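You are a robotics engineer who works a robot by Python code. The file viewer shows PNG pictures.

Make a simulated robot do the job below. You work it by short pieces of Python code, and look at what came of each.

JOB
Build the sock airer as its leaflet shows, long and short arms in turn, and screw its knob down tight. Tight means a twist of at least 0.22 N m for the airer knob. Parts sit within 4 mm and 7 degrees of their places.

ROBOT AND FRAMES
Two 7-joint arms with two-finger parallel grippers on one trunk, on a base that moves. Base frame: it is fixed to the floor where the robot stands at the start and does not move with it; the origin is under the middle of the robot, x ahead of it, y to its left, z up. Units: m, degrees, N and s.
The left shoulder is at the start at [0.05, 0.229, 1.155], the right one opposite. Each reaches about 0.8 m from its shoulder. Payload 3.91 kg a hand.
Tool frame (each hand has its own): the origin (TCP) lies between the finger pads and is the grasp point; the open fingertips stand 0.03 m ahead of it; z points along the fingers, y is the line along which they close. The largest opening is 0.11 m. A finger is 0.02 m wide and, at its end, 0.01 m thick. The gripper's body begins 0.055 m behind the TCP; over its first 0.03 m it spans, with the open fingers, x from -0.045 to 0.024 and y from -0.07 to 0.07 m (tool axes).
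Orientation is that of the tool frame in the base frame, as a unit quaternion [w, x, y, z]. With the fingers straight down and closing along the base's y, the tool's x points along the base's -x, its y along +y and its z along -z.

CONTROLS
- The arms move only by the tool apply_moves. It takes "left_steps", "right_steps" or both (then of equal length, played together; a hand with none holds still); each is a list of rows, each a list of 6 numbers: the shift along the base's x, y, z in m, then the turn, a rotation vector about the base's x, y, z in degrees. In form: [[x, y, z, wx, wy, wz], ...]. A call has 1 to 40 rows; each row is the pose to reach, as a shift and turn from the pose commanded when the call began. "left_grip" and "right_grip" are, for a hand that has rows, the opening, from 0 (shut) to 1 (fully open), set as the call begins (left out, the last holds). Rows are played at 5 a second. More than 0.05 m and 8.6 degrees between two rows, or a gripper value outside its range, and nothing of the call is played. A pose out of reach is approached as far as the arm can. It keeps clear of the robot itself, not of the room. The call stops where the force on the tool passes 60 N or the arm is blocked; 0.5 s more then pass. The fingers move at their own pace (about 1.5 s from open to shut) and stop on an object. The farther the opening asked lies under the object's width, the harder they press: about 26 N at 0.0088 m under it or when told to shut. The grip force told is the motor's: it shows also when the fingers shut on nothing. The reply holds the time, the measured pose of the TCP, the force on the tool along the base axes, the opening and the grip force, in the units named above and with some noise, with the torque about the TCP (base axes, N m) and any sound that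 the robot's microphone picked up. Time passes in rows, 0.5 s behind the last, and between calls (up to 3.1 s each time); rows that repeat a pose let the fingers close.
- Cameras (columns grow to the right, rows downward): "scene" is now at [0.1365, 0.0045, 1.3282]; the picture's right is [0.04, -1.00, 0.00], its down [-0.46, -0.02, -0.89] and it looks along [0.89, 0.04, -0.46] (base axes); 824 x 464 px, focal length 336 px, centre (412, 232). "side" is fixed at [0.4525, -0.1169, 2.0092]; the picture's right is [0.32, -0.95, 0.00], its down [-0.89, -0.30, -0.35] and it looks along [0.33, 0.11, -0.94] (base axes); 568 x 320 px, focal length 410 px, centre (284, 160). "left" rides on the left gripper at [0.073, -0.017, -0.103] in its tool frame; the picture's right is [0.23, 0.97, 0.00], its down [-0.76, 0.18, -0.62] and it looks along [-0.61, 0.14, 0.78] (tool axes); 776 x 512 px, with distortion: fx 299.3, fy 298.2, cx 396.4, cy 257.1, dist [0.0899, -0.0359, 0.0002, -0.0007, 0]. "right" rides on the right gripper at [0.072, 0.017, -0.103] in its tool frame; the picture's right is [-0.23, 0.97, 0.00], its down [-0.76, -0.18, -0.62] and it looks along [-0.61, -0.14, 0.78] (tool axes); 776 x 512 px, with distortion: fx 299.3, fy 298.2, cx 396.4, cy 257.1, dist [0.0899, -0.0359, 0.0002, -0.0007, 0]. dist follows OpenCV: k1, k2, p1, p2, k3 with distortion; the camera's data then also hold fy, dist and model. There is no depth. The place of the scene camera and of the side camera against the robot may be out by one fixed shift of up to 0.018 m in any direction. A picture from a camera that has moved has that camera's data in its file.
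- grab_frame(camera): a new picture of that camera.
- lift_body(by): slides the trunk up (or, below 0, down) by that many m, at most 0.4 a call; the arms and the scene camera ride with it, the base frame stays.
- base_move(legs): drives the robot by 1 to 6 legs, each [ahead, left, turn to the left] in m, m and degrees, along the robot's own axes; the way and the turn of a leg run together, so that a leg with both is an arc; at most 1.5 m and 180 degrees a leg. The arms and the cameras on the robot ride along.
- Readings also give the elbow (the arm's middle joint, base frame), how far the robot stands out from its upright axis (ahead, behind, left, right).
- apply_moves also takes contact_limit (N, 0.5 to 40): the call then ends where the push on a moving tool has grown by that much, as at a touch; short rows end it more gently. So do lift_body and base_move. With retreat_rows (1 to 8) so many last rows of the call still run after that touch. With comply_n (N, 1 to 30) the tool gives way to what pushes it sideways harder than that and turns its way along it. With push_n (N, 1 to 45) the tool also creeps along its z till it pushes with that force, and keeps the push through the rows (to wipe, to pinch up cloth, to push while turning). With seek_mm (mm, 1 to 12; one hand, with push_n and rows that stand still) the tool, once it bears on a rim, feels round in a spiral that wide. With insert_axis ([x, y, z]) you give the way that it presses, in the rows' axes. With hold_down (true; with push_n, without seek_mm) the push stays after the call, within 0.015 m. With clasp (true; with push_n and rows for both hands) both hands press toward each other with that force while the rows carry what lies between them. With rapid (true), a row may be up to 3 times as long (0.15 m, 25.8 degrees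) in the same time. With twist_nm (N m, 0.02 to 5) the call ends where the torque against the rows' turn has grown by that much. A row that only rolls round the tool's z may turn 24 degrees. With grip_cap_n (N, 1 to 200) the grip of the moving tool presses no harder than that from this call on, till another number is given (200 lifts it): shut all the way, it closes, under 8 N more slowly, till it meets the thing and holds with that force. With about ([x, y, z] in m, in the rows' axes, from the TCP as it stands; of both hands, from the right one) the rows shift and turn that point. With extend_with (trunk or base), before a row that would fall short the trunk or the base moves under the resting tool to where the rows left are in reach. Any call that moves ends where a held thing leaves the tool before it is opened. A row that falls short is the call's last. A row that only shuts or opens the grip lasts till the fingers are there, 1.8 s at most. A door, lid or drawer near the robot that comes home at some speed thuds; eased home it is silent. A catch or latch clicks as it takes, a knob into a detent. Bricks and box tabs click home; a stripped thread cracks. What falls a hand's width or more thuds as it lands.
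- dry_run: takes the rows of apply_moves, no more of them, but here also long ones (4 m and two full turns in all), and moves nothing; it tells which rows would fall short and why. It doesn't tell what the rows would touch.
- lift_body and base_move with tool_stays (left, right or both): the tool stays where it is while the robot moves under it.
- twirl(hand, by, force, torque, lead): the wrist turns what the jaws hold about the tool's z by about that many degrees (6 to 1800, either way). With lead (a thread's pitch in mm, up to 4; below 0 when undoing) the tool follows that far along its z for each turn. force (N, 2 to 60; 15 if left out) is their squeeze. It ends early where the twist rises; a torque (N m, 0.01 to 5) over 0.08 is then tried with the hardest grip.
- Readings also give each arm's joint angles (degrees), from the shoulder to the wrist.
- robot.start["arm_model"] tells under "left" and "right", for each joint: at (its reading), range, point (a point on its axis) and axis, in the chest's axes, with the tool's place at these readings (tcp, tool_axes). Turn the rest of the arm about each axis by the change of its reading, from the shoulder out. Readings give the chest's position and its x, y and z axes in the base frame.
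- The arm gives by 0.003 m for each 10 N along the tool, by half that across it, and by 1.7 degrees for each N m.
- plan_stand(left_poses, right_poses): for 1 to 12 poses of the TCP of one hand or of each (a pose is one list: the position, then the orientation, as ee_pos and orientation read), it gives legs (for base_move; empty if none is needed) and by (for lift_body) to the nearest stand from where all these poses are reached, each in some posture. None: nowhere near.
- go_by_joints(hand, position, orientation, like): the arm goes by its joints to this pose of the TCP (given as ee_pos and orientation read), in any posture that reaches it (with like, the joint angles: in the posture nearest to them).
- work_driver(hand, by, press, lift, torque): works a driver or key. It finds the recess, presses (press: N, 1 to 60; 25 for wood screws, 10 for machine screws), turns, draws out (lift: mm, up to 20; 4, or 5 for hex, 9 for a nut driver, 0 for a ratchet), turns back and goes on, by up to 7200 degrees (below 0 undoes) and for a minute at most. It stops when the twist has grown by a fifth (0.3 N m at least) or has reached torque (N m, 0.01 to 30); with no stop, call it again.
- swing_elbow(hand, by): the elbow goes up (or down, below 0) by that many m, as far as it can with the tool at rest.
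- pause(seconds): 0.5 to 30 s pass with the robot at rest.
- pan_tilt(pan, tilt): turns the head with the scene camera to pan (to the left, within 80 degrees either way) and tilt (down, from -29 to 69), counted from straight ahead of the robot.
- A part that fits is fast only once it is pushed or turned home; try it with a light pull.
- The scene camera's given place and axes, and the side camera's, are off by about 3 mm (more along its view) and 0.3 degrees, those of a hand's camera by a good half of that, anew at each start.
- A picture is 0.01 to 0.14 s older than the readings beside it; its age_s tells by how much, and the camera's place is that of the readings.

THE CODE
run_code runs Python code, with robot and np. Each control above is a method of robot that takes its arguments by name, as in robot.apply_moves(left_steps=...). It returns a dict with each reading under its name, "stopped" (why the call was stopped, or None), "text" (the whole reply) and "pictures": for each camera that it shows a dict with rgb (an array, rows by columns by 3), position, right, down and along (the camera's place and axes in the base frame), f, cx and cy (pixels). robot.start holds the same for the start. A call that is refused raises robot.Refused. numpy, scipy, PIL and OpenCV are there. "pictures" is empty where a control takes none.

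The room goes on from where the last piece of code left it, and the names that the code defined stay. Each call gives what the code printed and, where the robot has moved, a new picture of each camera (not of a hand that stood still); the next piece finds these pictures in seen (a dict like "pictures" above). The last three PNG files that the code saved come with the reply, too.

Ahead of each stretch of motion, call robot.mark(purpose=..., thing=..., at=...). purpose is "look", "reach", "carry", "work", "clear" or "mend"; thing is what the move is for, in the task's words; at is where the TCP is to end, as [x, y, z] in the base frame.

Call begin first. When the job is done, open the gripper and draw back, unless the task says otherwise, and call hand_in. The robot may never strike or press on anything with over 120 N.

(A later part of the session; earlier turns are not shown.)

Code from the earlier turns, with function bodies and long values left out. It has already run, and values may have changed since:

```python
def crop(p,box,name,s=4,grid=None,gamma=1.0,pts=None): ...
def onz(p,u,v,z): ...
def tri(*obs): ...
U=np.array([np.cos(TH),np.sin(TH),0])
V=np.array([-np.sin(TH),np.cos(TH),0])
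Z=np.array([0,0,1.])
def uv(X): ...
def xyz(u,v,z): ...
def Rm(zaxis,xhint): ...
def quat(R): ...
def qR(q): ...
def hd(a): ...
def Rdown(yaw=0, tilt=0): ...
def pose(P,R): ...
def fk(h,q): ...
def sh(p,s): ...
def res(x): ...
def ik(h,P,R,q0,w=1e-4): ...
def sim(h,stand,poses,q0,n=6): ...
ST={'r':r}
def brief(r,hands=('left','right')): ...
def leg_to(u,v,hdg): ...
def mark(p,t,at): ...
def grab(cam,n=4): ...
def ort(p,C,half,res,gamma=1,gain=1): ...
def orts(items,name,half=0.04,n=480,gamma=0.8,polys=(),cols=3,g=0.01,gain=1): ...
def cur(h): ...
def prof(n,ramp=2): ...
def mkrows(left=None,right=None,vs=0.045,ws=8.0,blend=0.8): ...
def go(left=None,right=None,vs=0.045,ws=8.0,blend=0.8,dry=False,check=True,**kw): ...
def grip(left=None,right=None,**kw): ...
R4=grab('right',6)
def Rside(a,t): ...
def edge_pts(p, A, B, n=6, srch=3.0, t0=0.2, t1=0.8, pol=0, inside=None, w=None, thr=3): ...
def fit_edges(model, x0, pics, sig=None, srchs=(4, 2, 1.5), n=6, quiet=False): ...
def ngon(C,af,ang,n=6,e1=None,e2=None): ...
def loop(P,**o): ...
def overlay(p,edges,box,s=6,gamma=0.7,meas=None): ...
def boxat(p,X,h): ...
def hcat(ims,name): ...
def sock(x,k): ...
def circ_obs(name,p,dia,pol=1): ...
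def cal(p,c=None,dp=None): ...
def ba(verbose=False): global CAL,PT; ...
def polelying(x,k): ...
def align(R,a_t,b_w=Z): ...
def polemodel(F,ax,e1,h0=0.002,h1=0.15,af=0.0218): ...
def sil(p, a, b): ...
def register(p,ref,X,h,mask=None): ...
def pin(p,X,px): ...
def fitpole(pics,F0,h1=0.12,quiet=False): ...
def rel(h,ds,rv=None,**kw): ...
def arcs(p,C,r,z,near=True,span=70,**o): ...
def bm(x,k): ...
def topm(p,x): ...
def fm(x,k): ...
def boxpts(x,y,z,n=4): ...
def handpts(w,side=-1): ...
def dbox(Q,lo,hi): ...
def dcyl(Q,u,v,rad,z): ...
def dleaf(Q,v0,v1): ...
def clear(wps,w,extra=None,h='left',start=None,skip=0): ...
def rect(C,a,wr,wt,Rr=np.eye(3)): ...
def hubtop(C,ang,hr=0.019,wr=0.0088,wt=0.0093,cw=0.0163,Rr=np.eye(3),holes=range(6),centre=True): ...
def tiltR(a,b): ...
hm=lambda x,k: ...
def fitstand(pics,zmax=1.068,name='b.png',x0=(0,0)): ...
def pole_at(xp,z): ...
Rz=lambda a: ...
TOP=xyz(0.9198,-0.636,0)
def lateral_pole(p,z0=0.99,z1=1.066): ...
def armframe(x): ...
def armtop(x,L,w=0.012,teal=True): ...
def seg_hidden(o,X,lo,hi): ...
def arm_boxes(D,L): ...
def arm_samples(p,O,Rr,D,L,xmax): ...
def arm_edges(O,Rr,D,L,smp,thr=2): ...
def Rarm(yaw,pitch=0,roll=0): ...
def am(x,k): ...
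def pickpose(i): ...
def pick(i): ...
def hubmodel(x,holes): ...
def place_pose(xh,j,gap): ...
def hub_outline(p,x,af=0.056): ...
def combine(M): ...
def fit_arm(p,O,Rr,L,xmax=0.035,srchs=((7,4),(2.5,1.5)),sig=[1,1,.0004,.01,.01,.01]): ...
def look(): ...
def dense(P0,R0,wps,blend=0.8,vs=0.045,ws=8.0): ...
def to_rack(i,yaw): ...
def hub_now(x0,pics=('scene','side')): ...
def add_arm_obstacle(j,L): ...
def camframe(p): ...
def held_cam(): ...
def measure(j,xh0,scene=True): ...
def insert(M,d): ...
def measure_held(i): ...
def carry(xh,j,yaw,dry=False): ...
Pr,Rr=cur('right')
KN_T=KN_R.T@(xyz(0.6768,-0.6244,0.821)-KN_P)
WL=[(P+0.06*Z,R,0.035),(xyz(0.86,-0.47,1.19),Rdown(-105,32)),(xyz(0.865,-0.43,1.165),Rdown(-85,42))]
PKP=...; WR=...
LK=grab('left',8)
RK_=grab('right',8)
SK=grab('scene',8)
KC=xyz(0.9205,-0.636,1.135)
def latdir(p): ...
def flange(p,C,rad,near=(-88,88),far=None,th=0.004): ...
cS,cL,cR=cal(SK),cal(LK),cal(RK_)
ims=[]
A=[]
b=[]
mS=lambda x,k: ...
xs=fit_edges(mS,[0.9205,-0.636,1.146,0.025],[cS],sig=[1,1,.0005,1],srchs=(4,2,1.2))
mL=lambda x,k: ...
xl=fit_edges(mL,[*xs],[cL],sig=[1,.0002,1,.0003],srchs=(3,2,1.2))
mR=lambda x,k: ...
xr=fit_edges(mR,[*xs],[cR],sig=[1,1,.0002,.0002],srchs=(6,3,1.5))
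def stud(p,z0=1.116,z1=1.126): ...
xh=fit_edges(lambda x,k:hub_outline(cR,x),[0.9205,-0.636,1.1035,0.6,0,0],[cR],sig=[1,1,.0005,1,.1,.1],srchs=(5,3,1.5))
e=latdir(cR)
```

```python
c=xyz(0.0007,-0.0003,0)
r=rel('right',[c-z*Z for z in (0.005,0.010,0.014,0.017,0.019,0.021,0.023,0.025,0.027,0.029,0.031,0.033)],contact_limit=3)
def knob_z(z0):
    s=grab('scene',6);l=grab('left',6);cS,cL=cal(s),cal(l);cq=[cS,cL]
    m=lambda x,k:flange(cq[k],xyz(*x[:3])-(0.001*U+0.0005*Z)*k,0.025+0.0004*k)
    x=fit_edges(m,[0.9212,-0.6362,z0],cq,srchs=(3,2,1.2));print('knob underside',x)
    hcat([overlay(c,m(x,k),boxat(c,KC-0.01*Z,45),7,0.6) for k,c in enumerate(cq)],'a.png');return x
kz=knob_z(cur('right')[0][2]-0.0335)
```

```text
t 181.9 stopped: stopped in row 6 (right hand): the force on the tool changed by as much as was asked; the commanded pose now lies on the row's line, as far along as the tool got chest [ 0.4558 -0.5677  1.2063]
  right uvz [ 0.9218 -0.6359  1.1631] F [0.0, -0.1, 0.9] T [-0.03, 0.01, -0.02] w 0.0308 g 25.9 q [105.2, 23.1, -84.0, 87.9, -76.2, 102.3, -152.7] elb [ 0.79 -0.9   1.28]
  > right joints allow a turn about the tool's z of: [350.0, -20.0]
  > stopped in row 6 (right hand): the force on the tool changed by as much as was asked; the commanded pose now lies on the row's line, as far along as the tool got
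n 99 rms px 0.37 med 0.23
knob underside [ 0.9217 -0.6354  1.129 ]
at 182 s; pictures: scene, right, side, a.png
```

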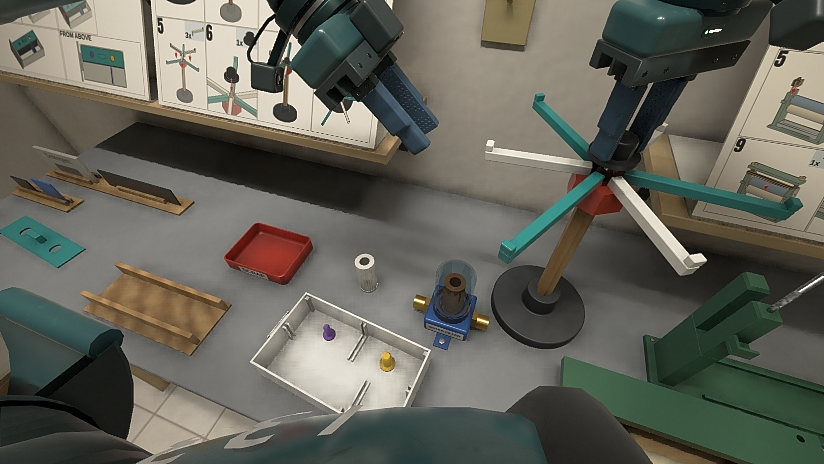

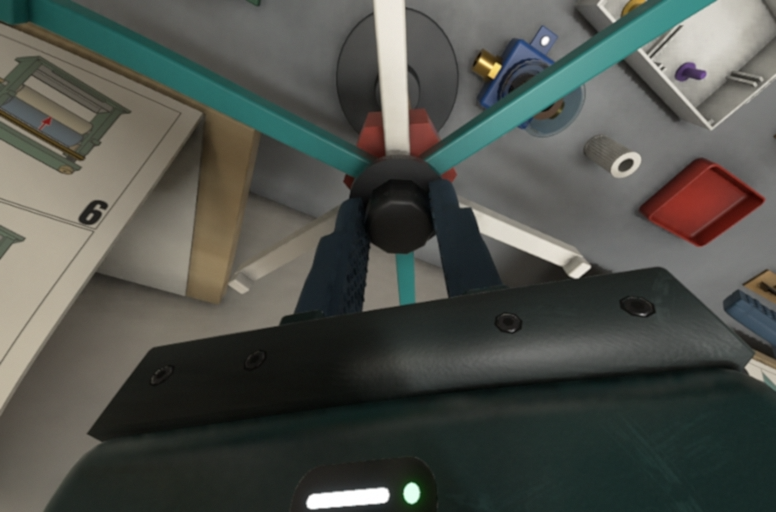

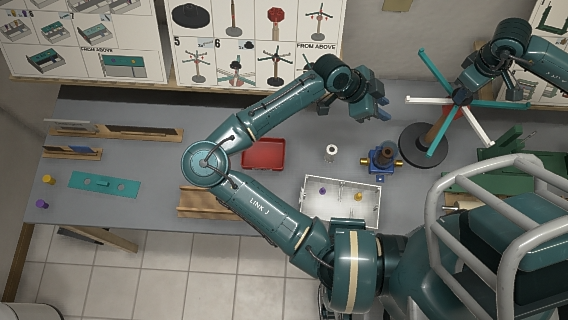

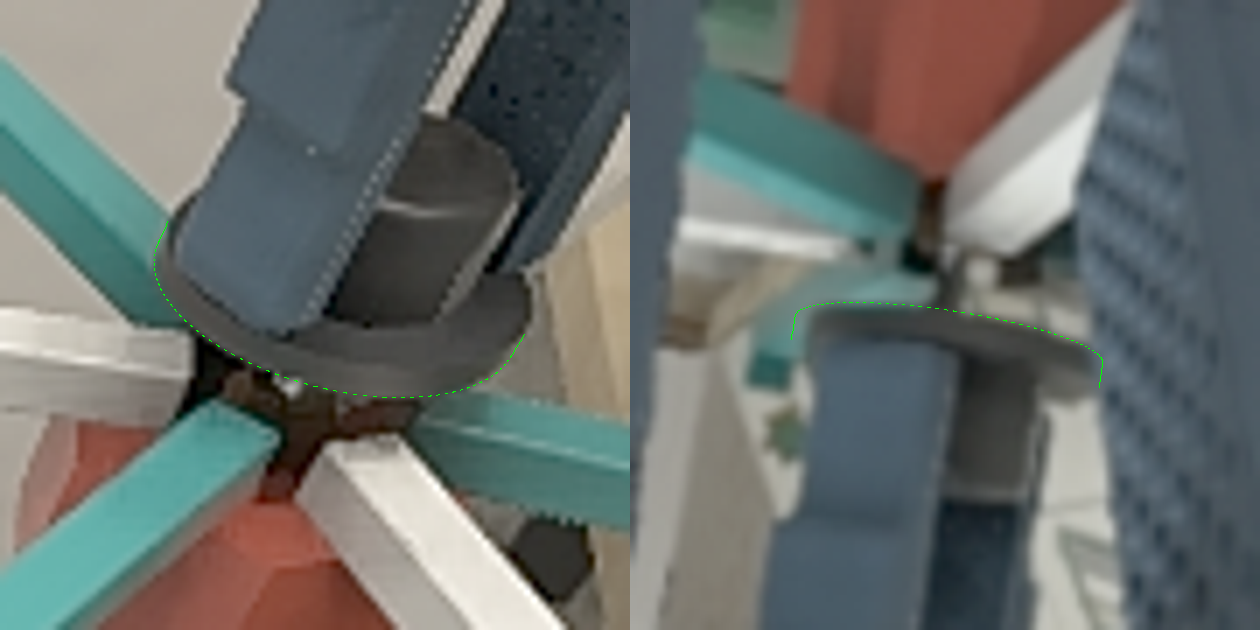

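```python
def knob_check(z0):
    cS,cL,cR=cal(grab('scene',8)),cal(grab('left',8)),cal(grab('right',6));ims=[];A=[];b=[]
    mS=lambda x,k:flange(cS,xyz(*x[:3]),0.025,far=[(-110,-90),(90,110)])
    xs=fit_edges(mS,[0.9212,-0.636,z0],[cS],sig=[1,1,.00005],srchs=(3,2,1.2),quiet=True)
    mL=lambda x,k:[(a,b_,dict(o,thr=2)) for a,b_,o in flange(cL,xyz(*x[:3]),0.0254)]
    xl=fit_edges(mL,xs,[cL],sig=[1,.00005,1],srchs=(3,2,1.2),quiet=True);print('flange',xs,xl)
    for c,x,m in ((cS,xs,mS),(cL,xl,mL)):
        e,xp_,E=lateral_pole(c,0.93,1.05)
        print('pole',xp_,'knob lateral',(xyz(*x[:3])-TOP)@e)
        A.append(uv(e)[:2]);b.append((xyz(*x[:3])-TOP)@e-xp_[0])
        ims.append(overlay(c,E+m(x,0)+[(TOP+e*xp_[0]+1.1*Z,TOP+e*xp_[0]+1.16*Z)],boxat(c,KC,45),6,0.6))
    xh=fit_edges(lambda x,k:hub_outline(cR,x),[0.9195,-0.636,1.1025,0.6,0,0],[cR],sig=[1,1,.0005,1,.1,.1],srchs=(5,3,1.5),quiet=True)
    mR=lambda x,k:flange(cR,xyz(*x[:3]),0.025,near=(-60,60))[:-2]
    xr=fit_edges(mR,[xh[0],xh[1],z0-.002],[cR],sig=[1,1,.0005],srchs=(6,3,1.5),quiet=True);print('right: hub',xh,'flange',xr,'lat',xyz(*(xr[:3]-xh[:3]))@latdir(cR),uv(latdir(cR)))
    ims.append(overlay(cR,hub_outline(cR,xh)+mR(xr,0),boxat(cR,KC,90),3,0.6));hcat(ims,'a.png')
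    d=np.linalg.solve(A,b);print('knob - stud mm',d*1000);return d
dk=knob_check(1.1292)
```

```text
flange [ 0.9214 -0.6354  1.1292] [ 0.9232 -0.6354  1.1282]
n 58 rms px 0.18 med 0.05
pole [-0.      0.0019  0.0214] knob lateral 0.0010447153032120703
n 60 rms px 0.14 med 0.09
pole [0.0004 0.0012 0.0215] knob lateral 0.0034984877890695387
right: hub [ 0.9183 -0.635   1.1007  0.3898 -0.0048  0.004 ] flange [ 0.9194 -0.6373  1.1272] lat -0.0026271871635574016 [-0.4564  0.8898  0.    ]
knob - stud mm [3.1022 0.2807]
at 182 s; pictures: a.png
```

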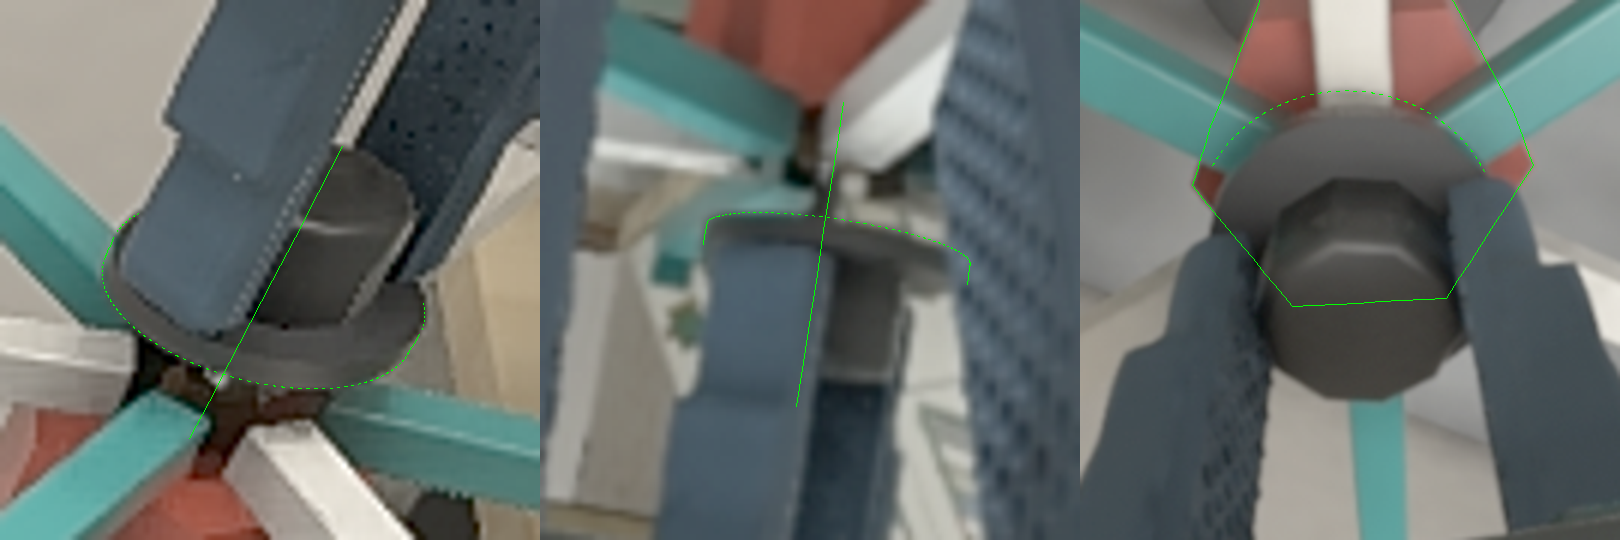

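```python
def knobm(p,x,ang):
    C=xyz(*x[:3]);d=p['position']-C;a0=np.degrees(np.arctan2(d@V,d@U))
    E=flange(p,C,0.025,near=(-62,48))[:-2]
    return E
res_=[]
for p,x0 in ((R4,[0.6768,-0.6244,0.821]),(RK_,[0.9194,-0.6354,1.1426])):
    c=cal(p);x=fit_edges(lambda x,k:knobm(c,x,0),x0,[c],sig=[1,1,.0003],srchs=(5,3,1.5));o,A=camframe(p);k=A.T@(xyz(*x)-o);print(x,k,np.linalg.norm(k));res_.append(k)
RN=grab('right',8);LN=grab('left',12);SN=grab('scene',12)
print('camera moved',uv(RN['position']-RK_['position'])*1000)
ims=[]
for p,gap in ((RK_,0.0426),(RN,0.0257)):
    c=cal(p);o,A=camframe(p);K=o+A@res_[0]
    def hm2(x,k):
        C=xyz(*x[:3]);b=ngon(C,0.056,x[3]);a=ngon(C-0.03*Z,0.056,x[3]);o_=dict(inside=C-.015*Z,pol=-1,w=[1,-.5,-.5],thr=3,n=14,t0=.05,t1=.95)
        return [(A_,B_,dict(q,n=14)) for A_,B_,q in hub_outline(c,[*x,0,0])]+[(b[3],b[4],dict(n=14,t0=.05,t1=.95,thr=2))]
    x=fit_edges(hm2,[0.9183,-0.635,K[2]-gap,0.5],[c],sig=[1,1,.00003,.3],srchs=(5,3,1.5));print('hub',x,'knob',uv(K),'knob-hub',(uv(K)-x[:3])*1000)
    ims.append(overlay(c,hm2(x,0)+knobm(c,uv(K),0),boxat(c,KC-.015*Z,70),5,0.6,meas=0))
hcat(ims,'a.png')
crop(LN,(365,225,440,290),'b.png',14,5,0.8)
```

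```text
n 35 rms px 0.28 med 0.08
[ 0.6756 -0.6234  0.8209] [ 0.001  -0.0271  0.1518] 0.15415661880242618
n 27 rms px 0.18 med 0.09
[ 0.9194 -0.6354  1.1425] [ 0.0008 -0.0279  0.1539] 0.15637651028131122
camera moved [  1.3678   0.4574 -17.3   ]
n 47 rms px 0.48 med 0.34
hub [ 0.918  -0.6353  1.1021  0.4361] knob [ 0.9187 -0.6355  1.1447] knob-hub [ 0.7484 -0.197  42.6106]
n 46 rms px 0.54 med 0.32
hub [ 0.9179 -0.6352  1.1018  0.455 ] knob [ 0.9202 -0.6348  1.1275] knob-hub [ 2.309   0.3514 25.7113]
at 182 s; pictures: a.png, b.png
```

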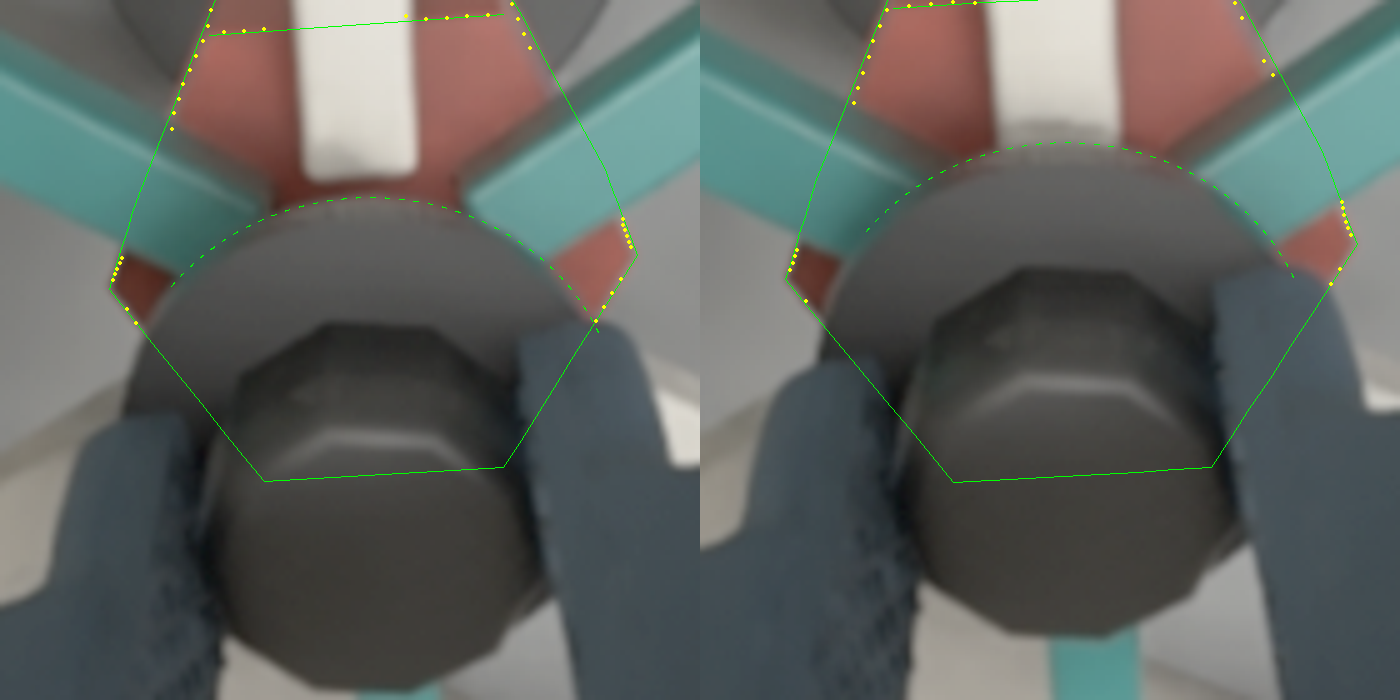

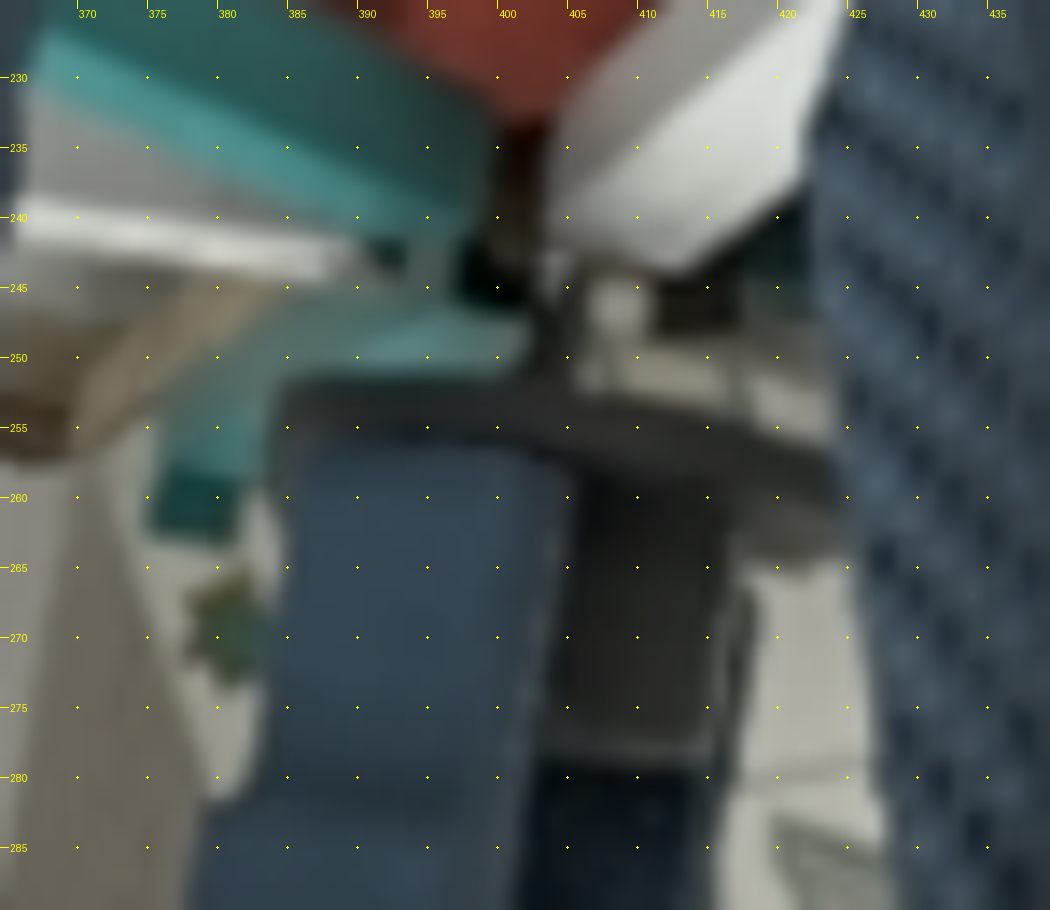

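```python
P,R=cur('right');o,A=camframe(RN);K=o+A@res_[0]
f1,f2=onz(cal(RN),364,195.5,K[2]+0.0055),onz(cal(RN),428.5,181,K[2]+0.0055)
print('finger corners from knob, tool axes',R.T@(f1-K),R.T@(f2-K),' knob in tool by camera',R.T@(K-RN['position'])+[0.072,0.017,-0.103],'tool z',uv(R[:,2]))
mark('work','airer knob (screw down)',P-0.015*Z)
c=xyz(-0.0011,-0.0003,0)
r=rel('right',[0.001*Z+0.3*c,0.001*Z+c,c-0.0005*Z])
rows=[[0,0,0,0,0,-float(a)] for a in [8,20]+list(range(40,301,20))]
r=robot.apply_moves(right_steps=rows,push_n=4,twist_nm=0.2,about=[float(v) for v in R@np.array([-0.0008,0,0.034])]);brief(r,['right'])
RN2=grab('right',4);print('camera dz mm',(RN2['position'][2]-RN['position'][2])*1000)
kz=knob_z(1.1292+RN2['position'][2]-RN['position'][2])
```

```text
finger corners from knob, tool axes [ 0.0109 -0.0143 -0.0055] [ 0.0111  0.0167 -0.0055]  knob in tool by camera [-0.0022  0.0015  0.0345] tool z [ 0.0004 -0.002  -1.    ]
t 183.0 stopped: None chest [ 0.4558 -0.5677  1.2063]
  right uvz [ 0.9196 -0.6367  1.1621] F [-0.9, 0.1, 0.1] T [0.0, 0.04, 0.0] w 0.0308 g 26.4 q [105.2, 23.4, -84.0, 88.5, -76.1, 102.2, -152.4] elb [ 0.79 -0.9   1.28]
  > right joints allow a turn about the tool's z of: [350.0, -20.0]
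t 186.7 stopped: None chest [ 0.4556 -0.5677  1.2063]
  right uvz [ 0.9195 -0.6361  1.1529] F [-0.5, -0.2, 3.1] T [-0.02, 0.03, 0.03] w 0.0308 g 25.9 q [121.0, 21.8, -107.3, 88.9, -61.4, 86.6, 142.3] elb [ 0.76 -0.89  1.36]
  > right joints allow a turn about the tool's z of: [50.0, -320.0]
camera dz mm -9.299999999999864
n 87 rms px 0.47 med 0.26
knob underside [ 0.9219 -0.6362  1.1179]
at 187 s; pictures: scene, right, side, a.png
```

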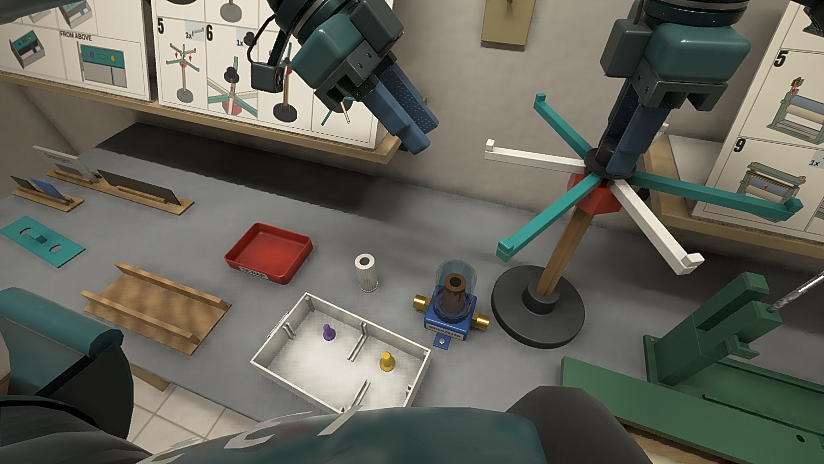

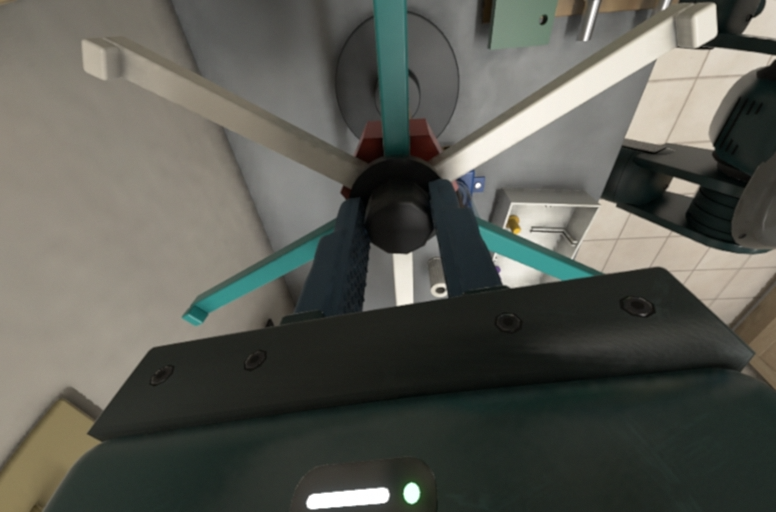

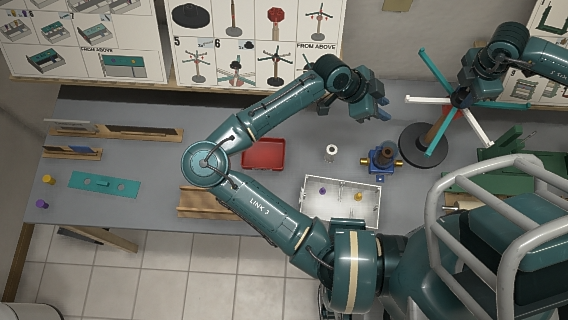

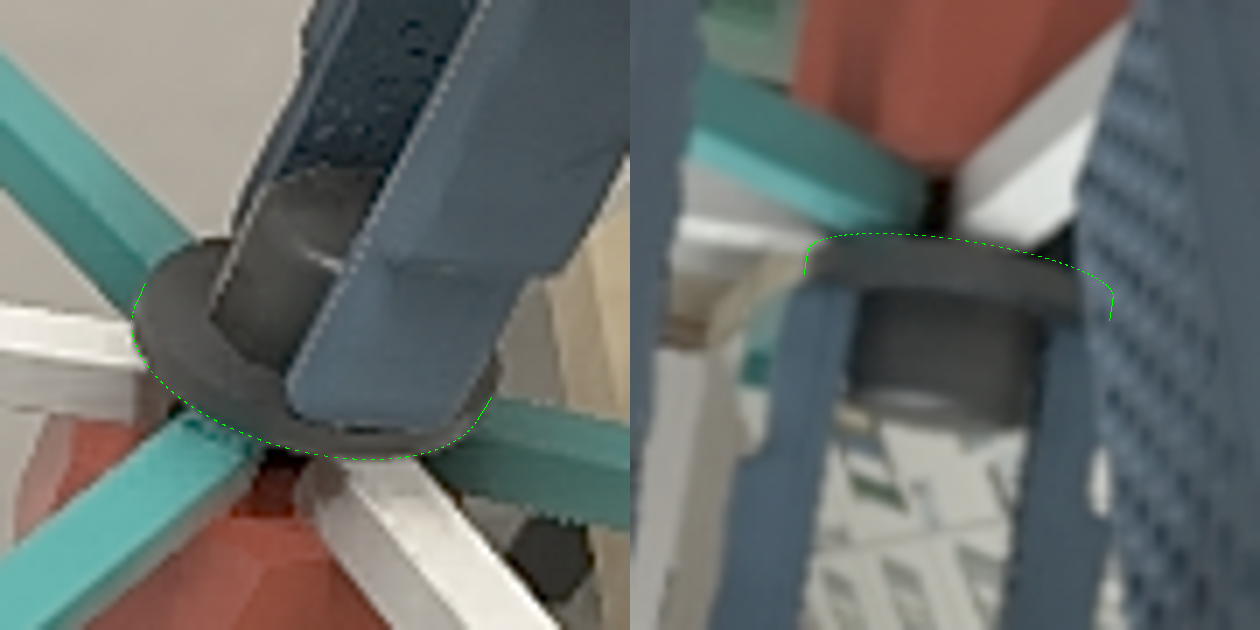

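```python
r=robot.twirl(hand='right',by=720,force=15,torque=0.3,lead=1.0);brief(r,['right'])
kz=knob_z(1.1165)
```

```text
t 216.6 stopped: None chest [ 0.4557 -0.5676  1.2063]
  right uvz [ 0.9201 -0.6354  1.1517] F [0.7, 0.3, 0.4] T [0.0, 0.02, -0.01] w 0.0483 g 0.1 q [109.8, 23.8, -92.1, 89.3, -71.9, 95.9, 146.7] elb [ 0.78 -0.9   1.31]
  > left_mean force: [0.29, -0.29, -0.31]
  > right_mean force: [0.19, 0.23, 0.1]
  > fingers rolled: 720.0
  > strokes: 5
n 89 rms px 0.39 med 0.21
knob underside [ 0.9199 -0.637   1.1169]
at 217 s; pictures: scene, right, side, a.png
```

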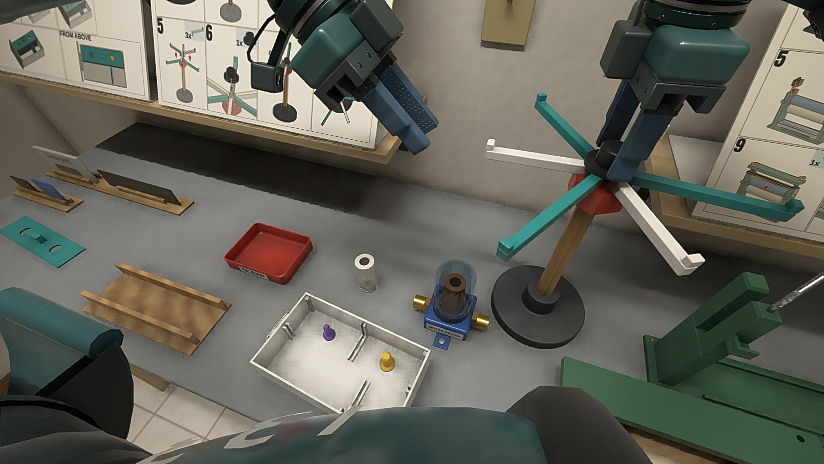

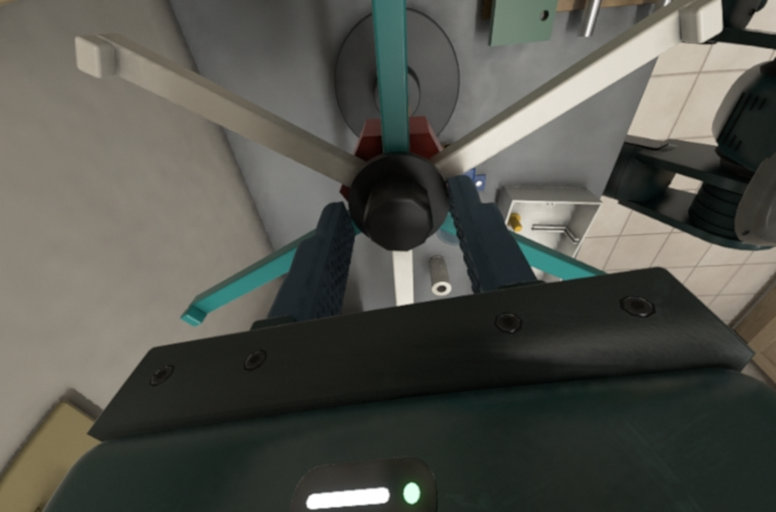

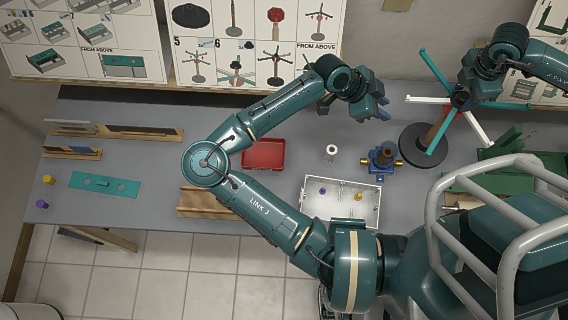

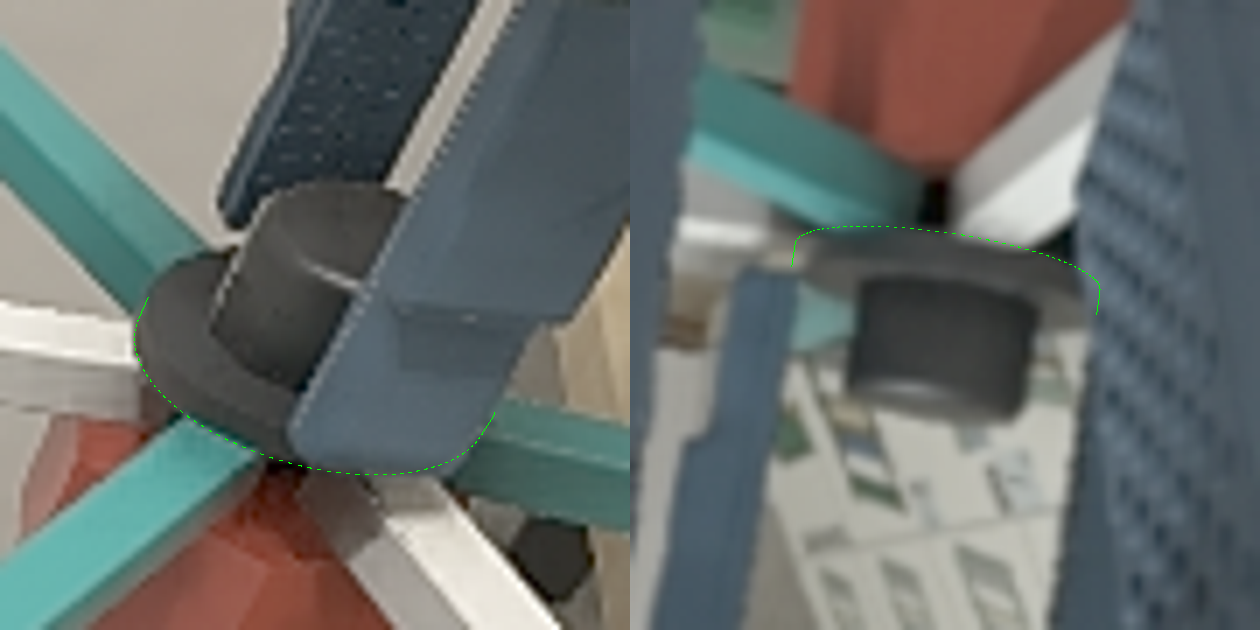

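```python
r=robot.twirl(hand='right',by=1440,force=15,torque=0.3,lead=1.0);brief(r,['right'])
kz=knob_z(1.1142)
```

```text
t 245.5 stopped: the twist at the wrist rose to the torque asked for chest [ 0.4559 -0.5677  1.2063]
  right uvz [ 0.9191 -0.6361  1.1499] F [0.2, -0.1, 0.6] T [-0.01, 0.0, 0.0] w 0.0486 g 0.1 q [101.6, 23.6, -81.2, 89.6, -79.1, 103.1, 126.4] elb [ 0.79 -0.9   1.27]
  > left_mean force: [-0.29, 0.23, 0.16]
  > right_mean force: [-0.11, -0.03, -0.06]
  > fingers rolled: 517.0
  > strokes: 5
  > stopped: the twist at the wrist rose to the torque asked for
n 94 rms px 0.49 med 0.33
knob underside [ 0.9221 -0.637   1.1149]
at 246 s; pictures: scene, right, side, a.png
```

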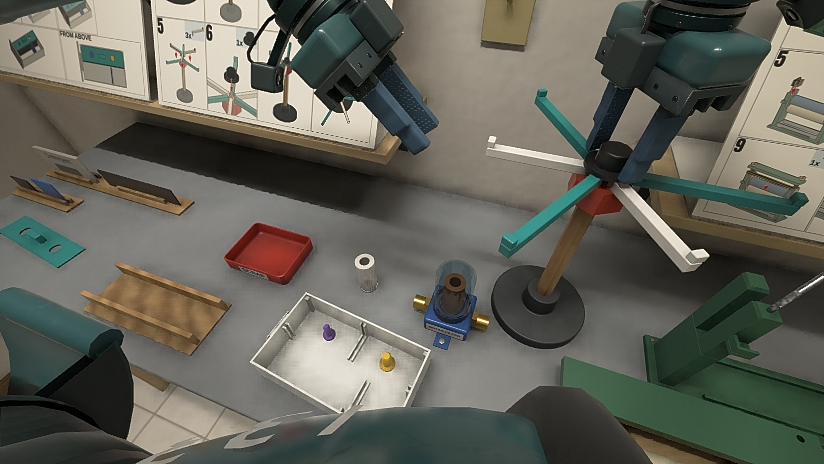

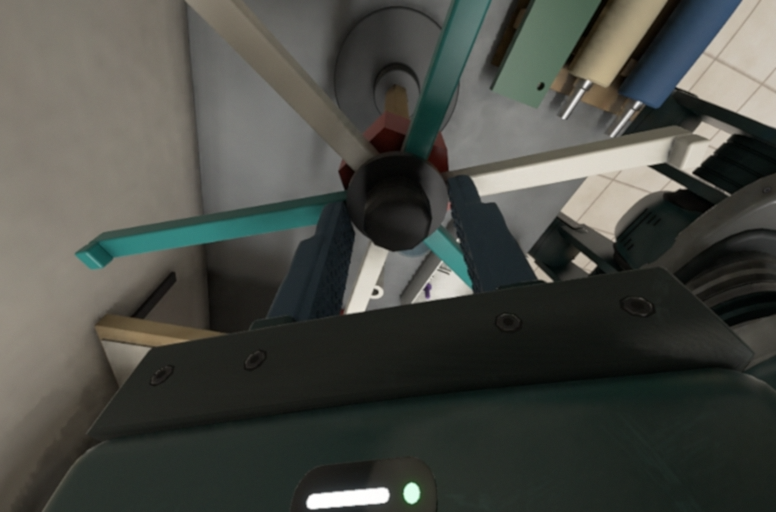

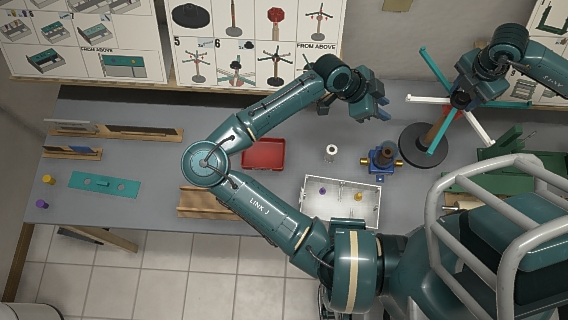

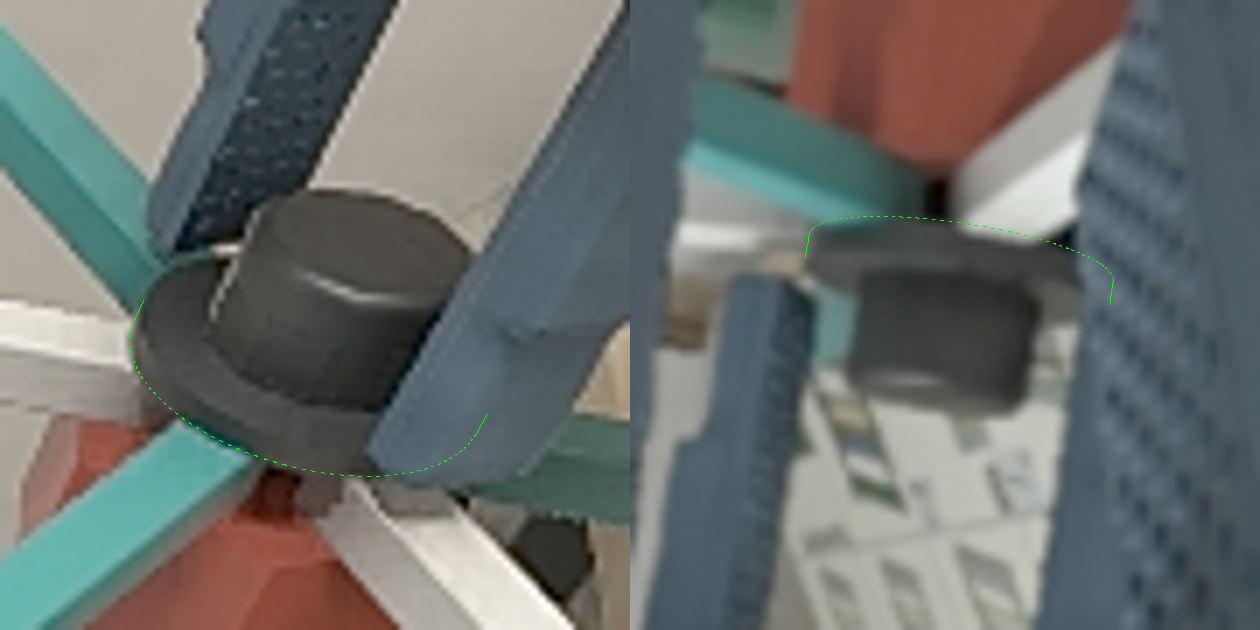

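```python
Ra_=grab('right',6);Sa_=grab('scene',6)
r=grip(right=0)
rows=[[0,0,0,0,0,-0.6*i] for i in range(1,26)]
r=robot.apply_moves(right_steps=rows,twist_nm=0.3);brief(r,['right'])
Rb_=grab('right',6);Sb_=grab('scene',6)
KT=xyz(0.9195,-0.636,1.137)
orts([(Ra_,KT),(Rb_,KT)],'a.png',half=0.035,n=600,gamma=0.5)
```

```text
t 246.3 stopped: None chest [ 0.4559 -0.5677  1.2063]
  right uvz [ 0.9191 -0.6361  1.1499] F [-1.5, -0.2, 0.0] T [0.02, -0.03, -0.02] w 0.0309 g 26.0 q [101.6, 23.6, -81.2, 89.6, -79.1, 103.1, 126.3] elb [ 0.79 -0.9   1.27]
  > left_mean force: [0.08, 0.04, -0.41]
  > right_mean force: [-0.03, 0.04, 0.13]
  > right joints allow a turn about the tool's z of: [50.0, -300.0]
t 247.8 stopped: stopped in row 5 (right hand): the torque grew by the amount asked; the commanded pose is now the measured one chest [ 0.4559 -0.5676  1.2059]
  right uvz [ 0.9192 -0.6359  1.1499] F [-0.5, 0.4, 0.2] T [0.02, 0.0, 0.05] w 0.0303 g 26.3 q [104.0, 23.7, -84.3, 89.5, -77.0, 101.0, 127.3] elb [ 0.79 -0.9   1.28]
  > right joints allow a turn about the tool's z of: [70.0, -300.0]
  > stopped in row 5 (right hand): the torque grew by the amount asked; the commanded pose is now the measured one
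at 248 s; pictures: scene, right, side, a.png
```

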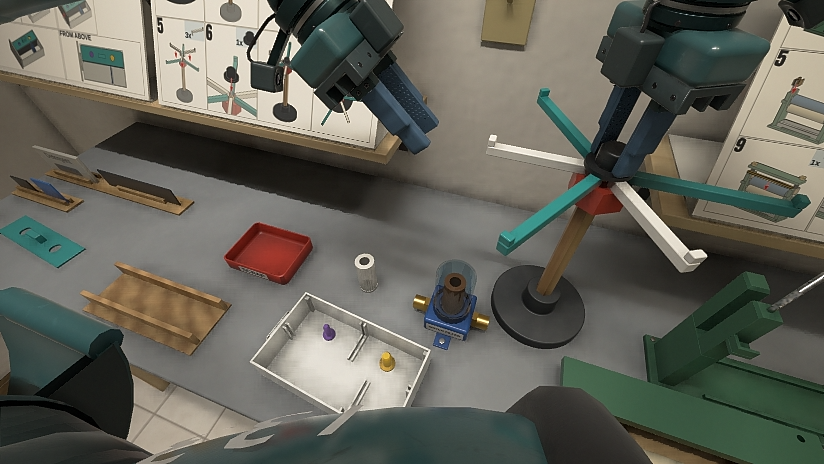

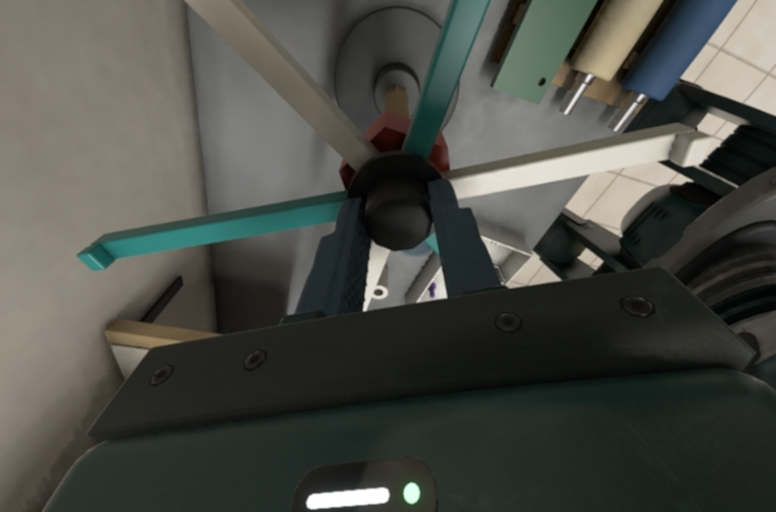

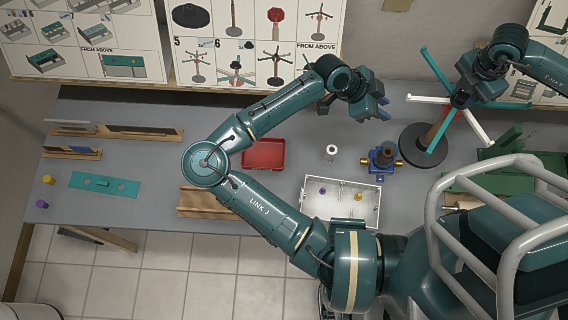

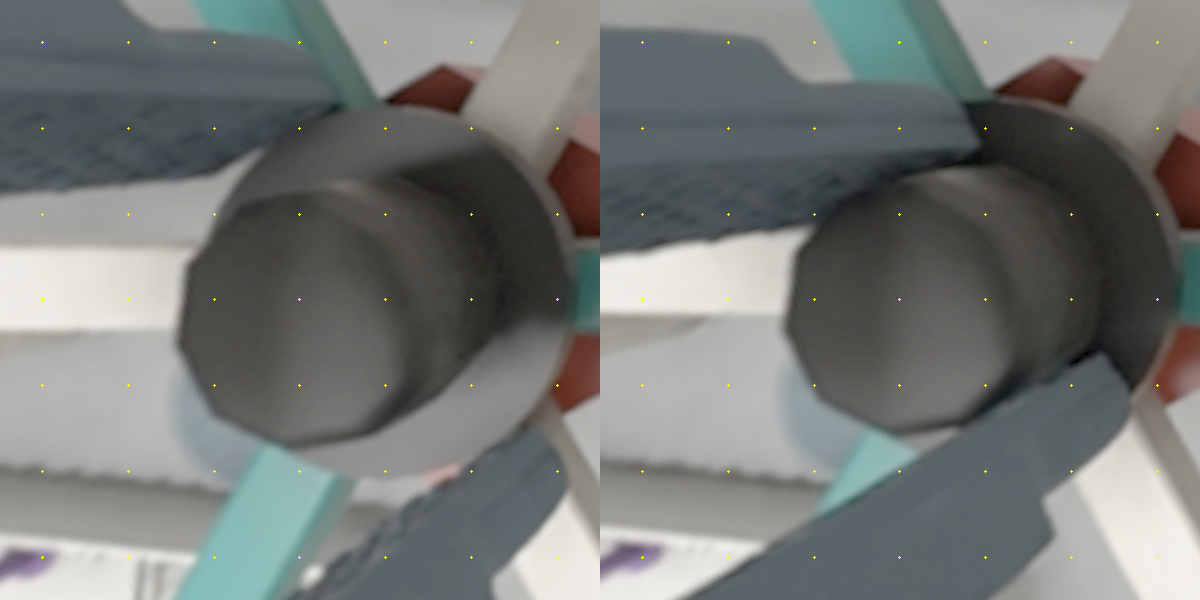

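```python
Pr,Rr=cur('right');P,R=cur('left')
mark('clear','airer knob',xyz(0.81,-0.87,1.21))
grip(right=0.5)
WR=[(Pr+0.05*Z,Rr,0.03),(xyz(0.81,-0.87,1.21),Rz(25)@Rr)]
WL=[(xyz(0.82,-0.30,1.18),R)]
r=go(left=WL,right=WR,blend=0.6,left_grip=1,right_grip=1)
SF=grab('scene',8);DF=grab('side',8);LF=grab('left',6);RF=grab('right',6)
crop(SF,(470,70,824,360),'a.png',4)
crop(DF,(380,30,560,180),'b.png',6)
```

```text
t 248.6 stopped: None chest [ 0.4558 -0.5677  1.2059]
  right uvz [ 0.9192 -0.6359  1.1498] F [-0.7, 0.0, 0.1] T [0.03, -0.05, 0.0] w 0.0545 g 0.1 q [104.0, 23.7, -84.3, 89.5, -77.0, 101.0, 127.3] elb [ 0.79 -0.9   1.28]
  > left_mean force: [-0.14, -0.11, -0.01]
  > right_mean force: [-0.11, -0.21, 0.02]
  > right joints allow a turn about the tool's z of: [70.0, -300.0]
t 251.0 stopped: None chest [ 0.4559 -0.5676  1.2059]
  left uvz [ 0.8194 -0.3009  1.1778] F [0.0, 0.5, 0.0] T [-0.01, 0.02, -0.03] w 0.1099 g 0.0 q [115.7, 82.5, -95.4, 114.5, 134.0, -79.6, -49.8] elb [ 0.56 -0.03  1.23]
  right uvz [ 0.8078 -0.8695  1.2117] F [0.0, 0.1, -0.4] T [0.0, -0.04, 0.06] w 0.1099 g 0.0 q [119.0, 67.4, -85.1, 113.7, -65.2, 113.3, 86.7] elb [ 0.63 -1.07  1.27]
  > left joints allow a turn about the tool's z of: [120.0, -220.0]
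  > right joints allow a turn about the tool's z of: [90.0, -260.0]
at 251 s; pictures: scene, right, left, side, a.png, b.png
```

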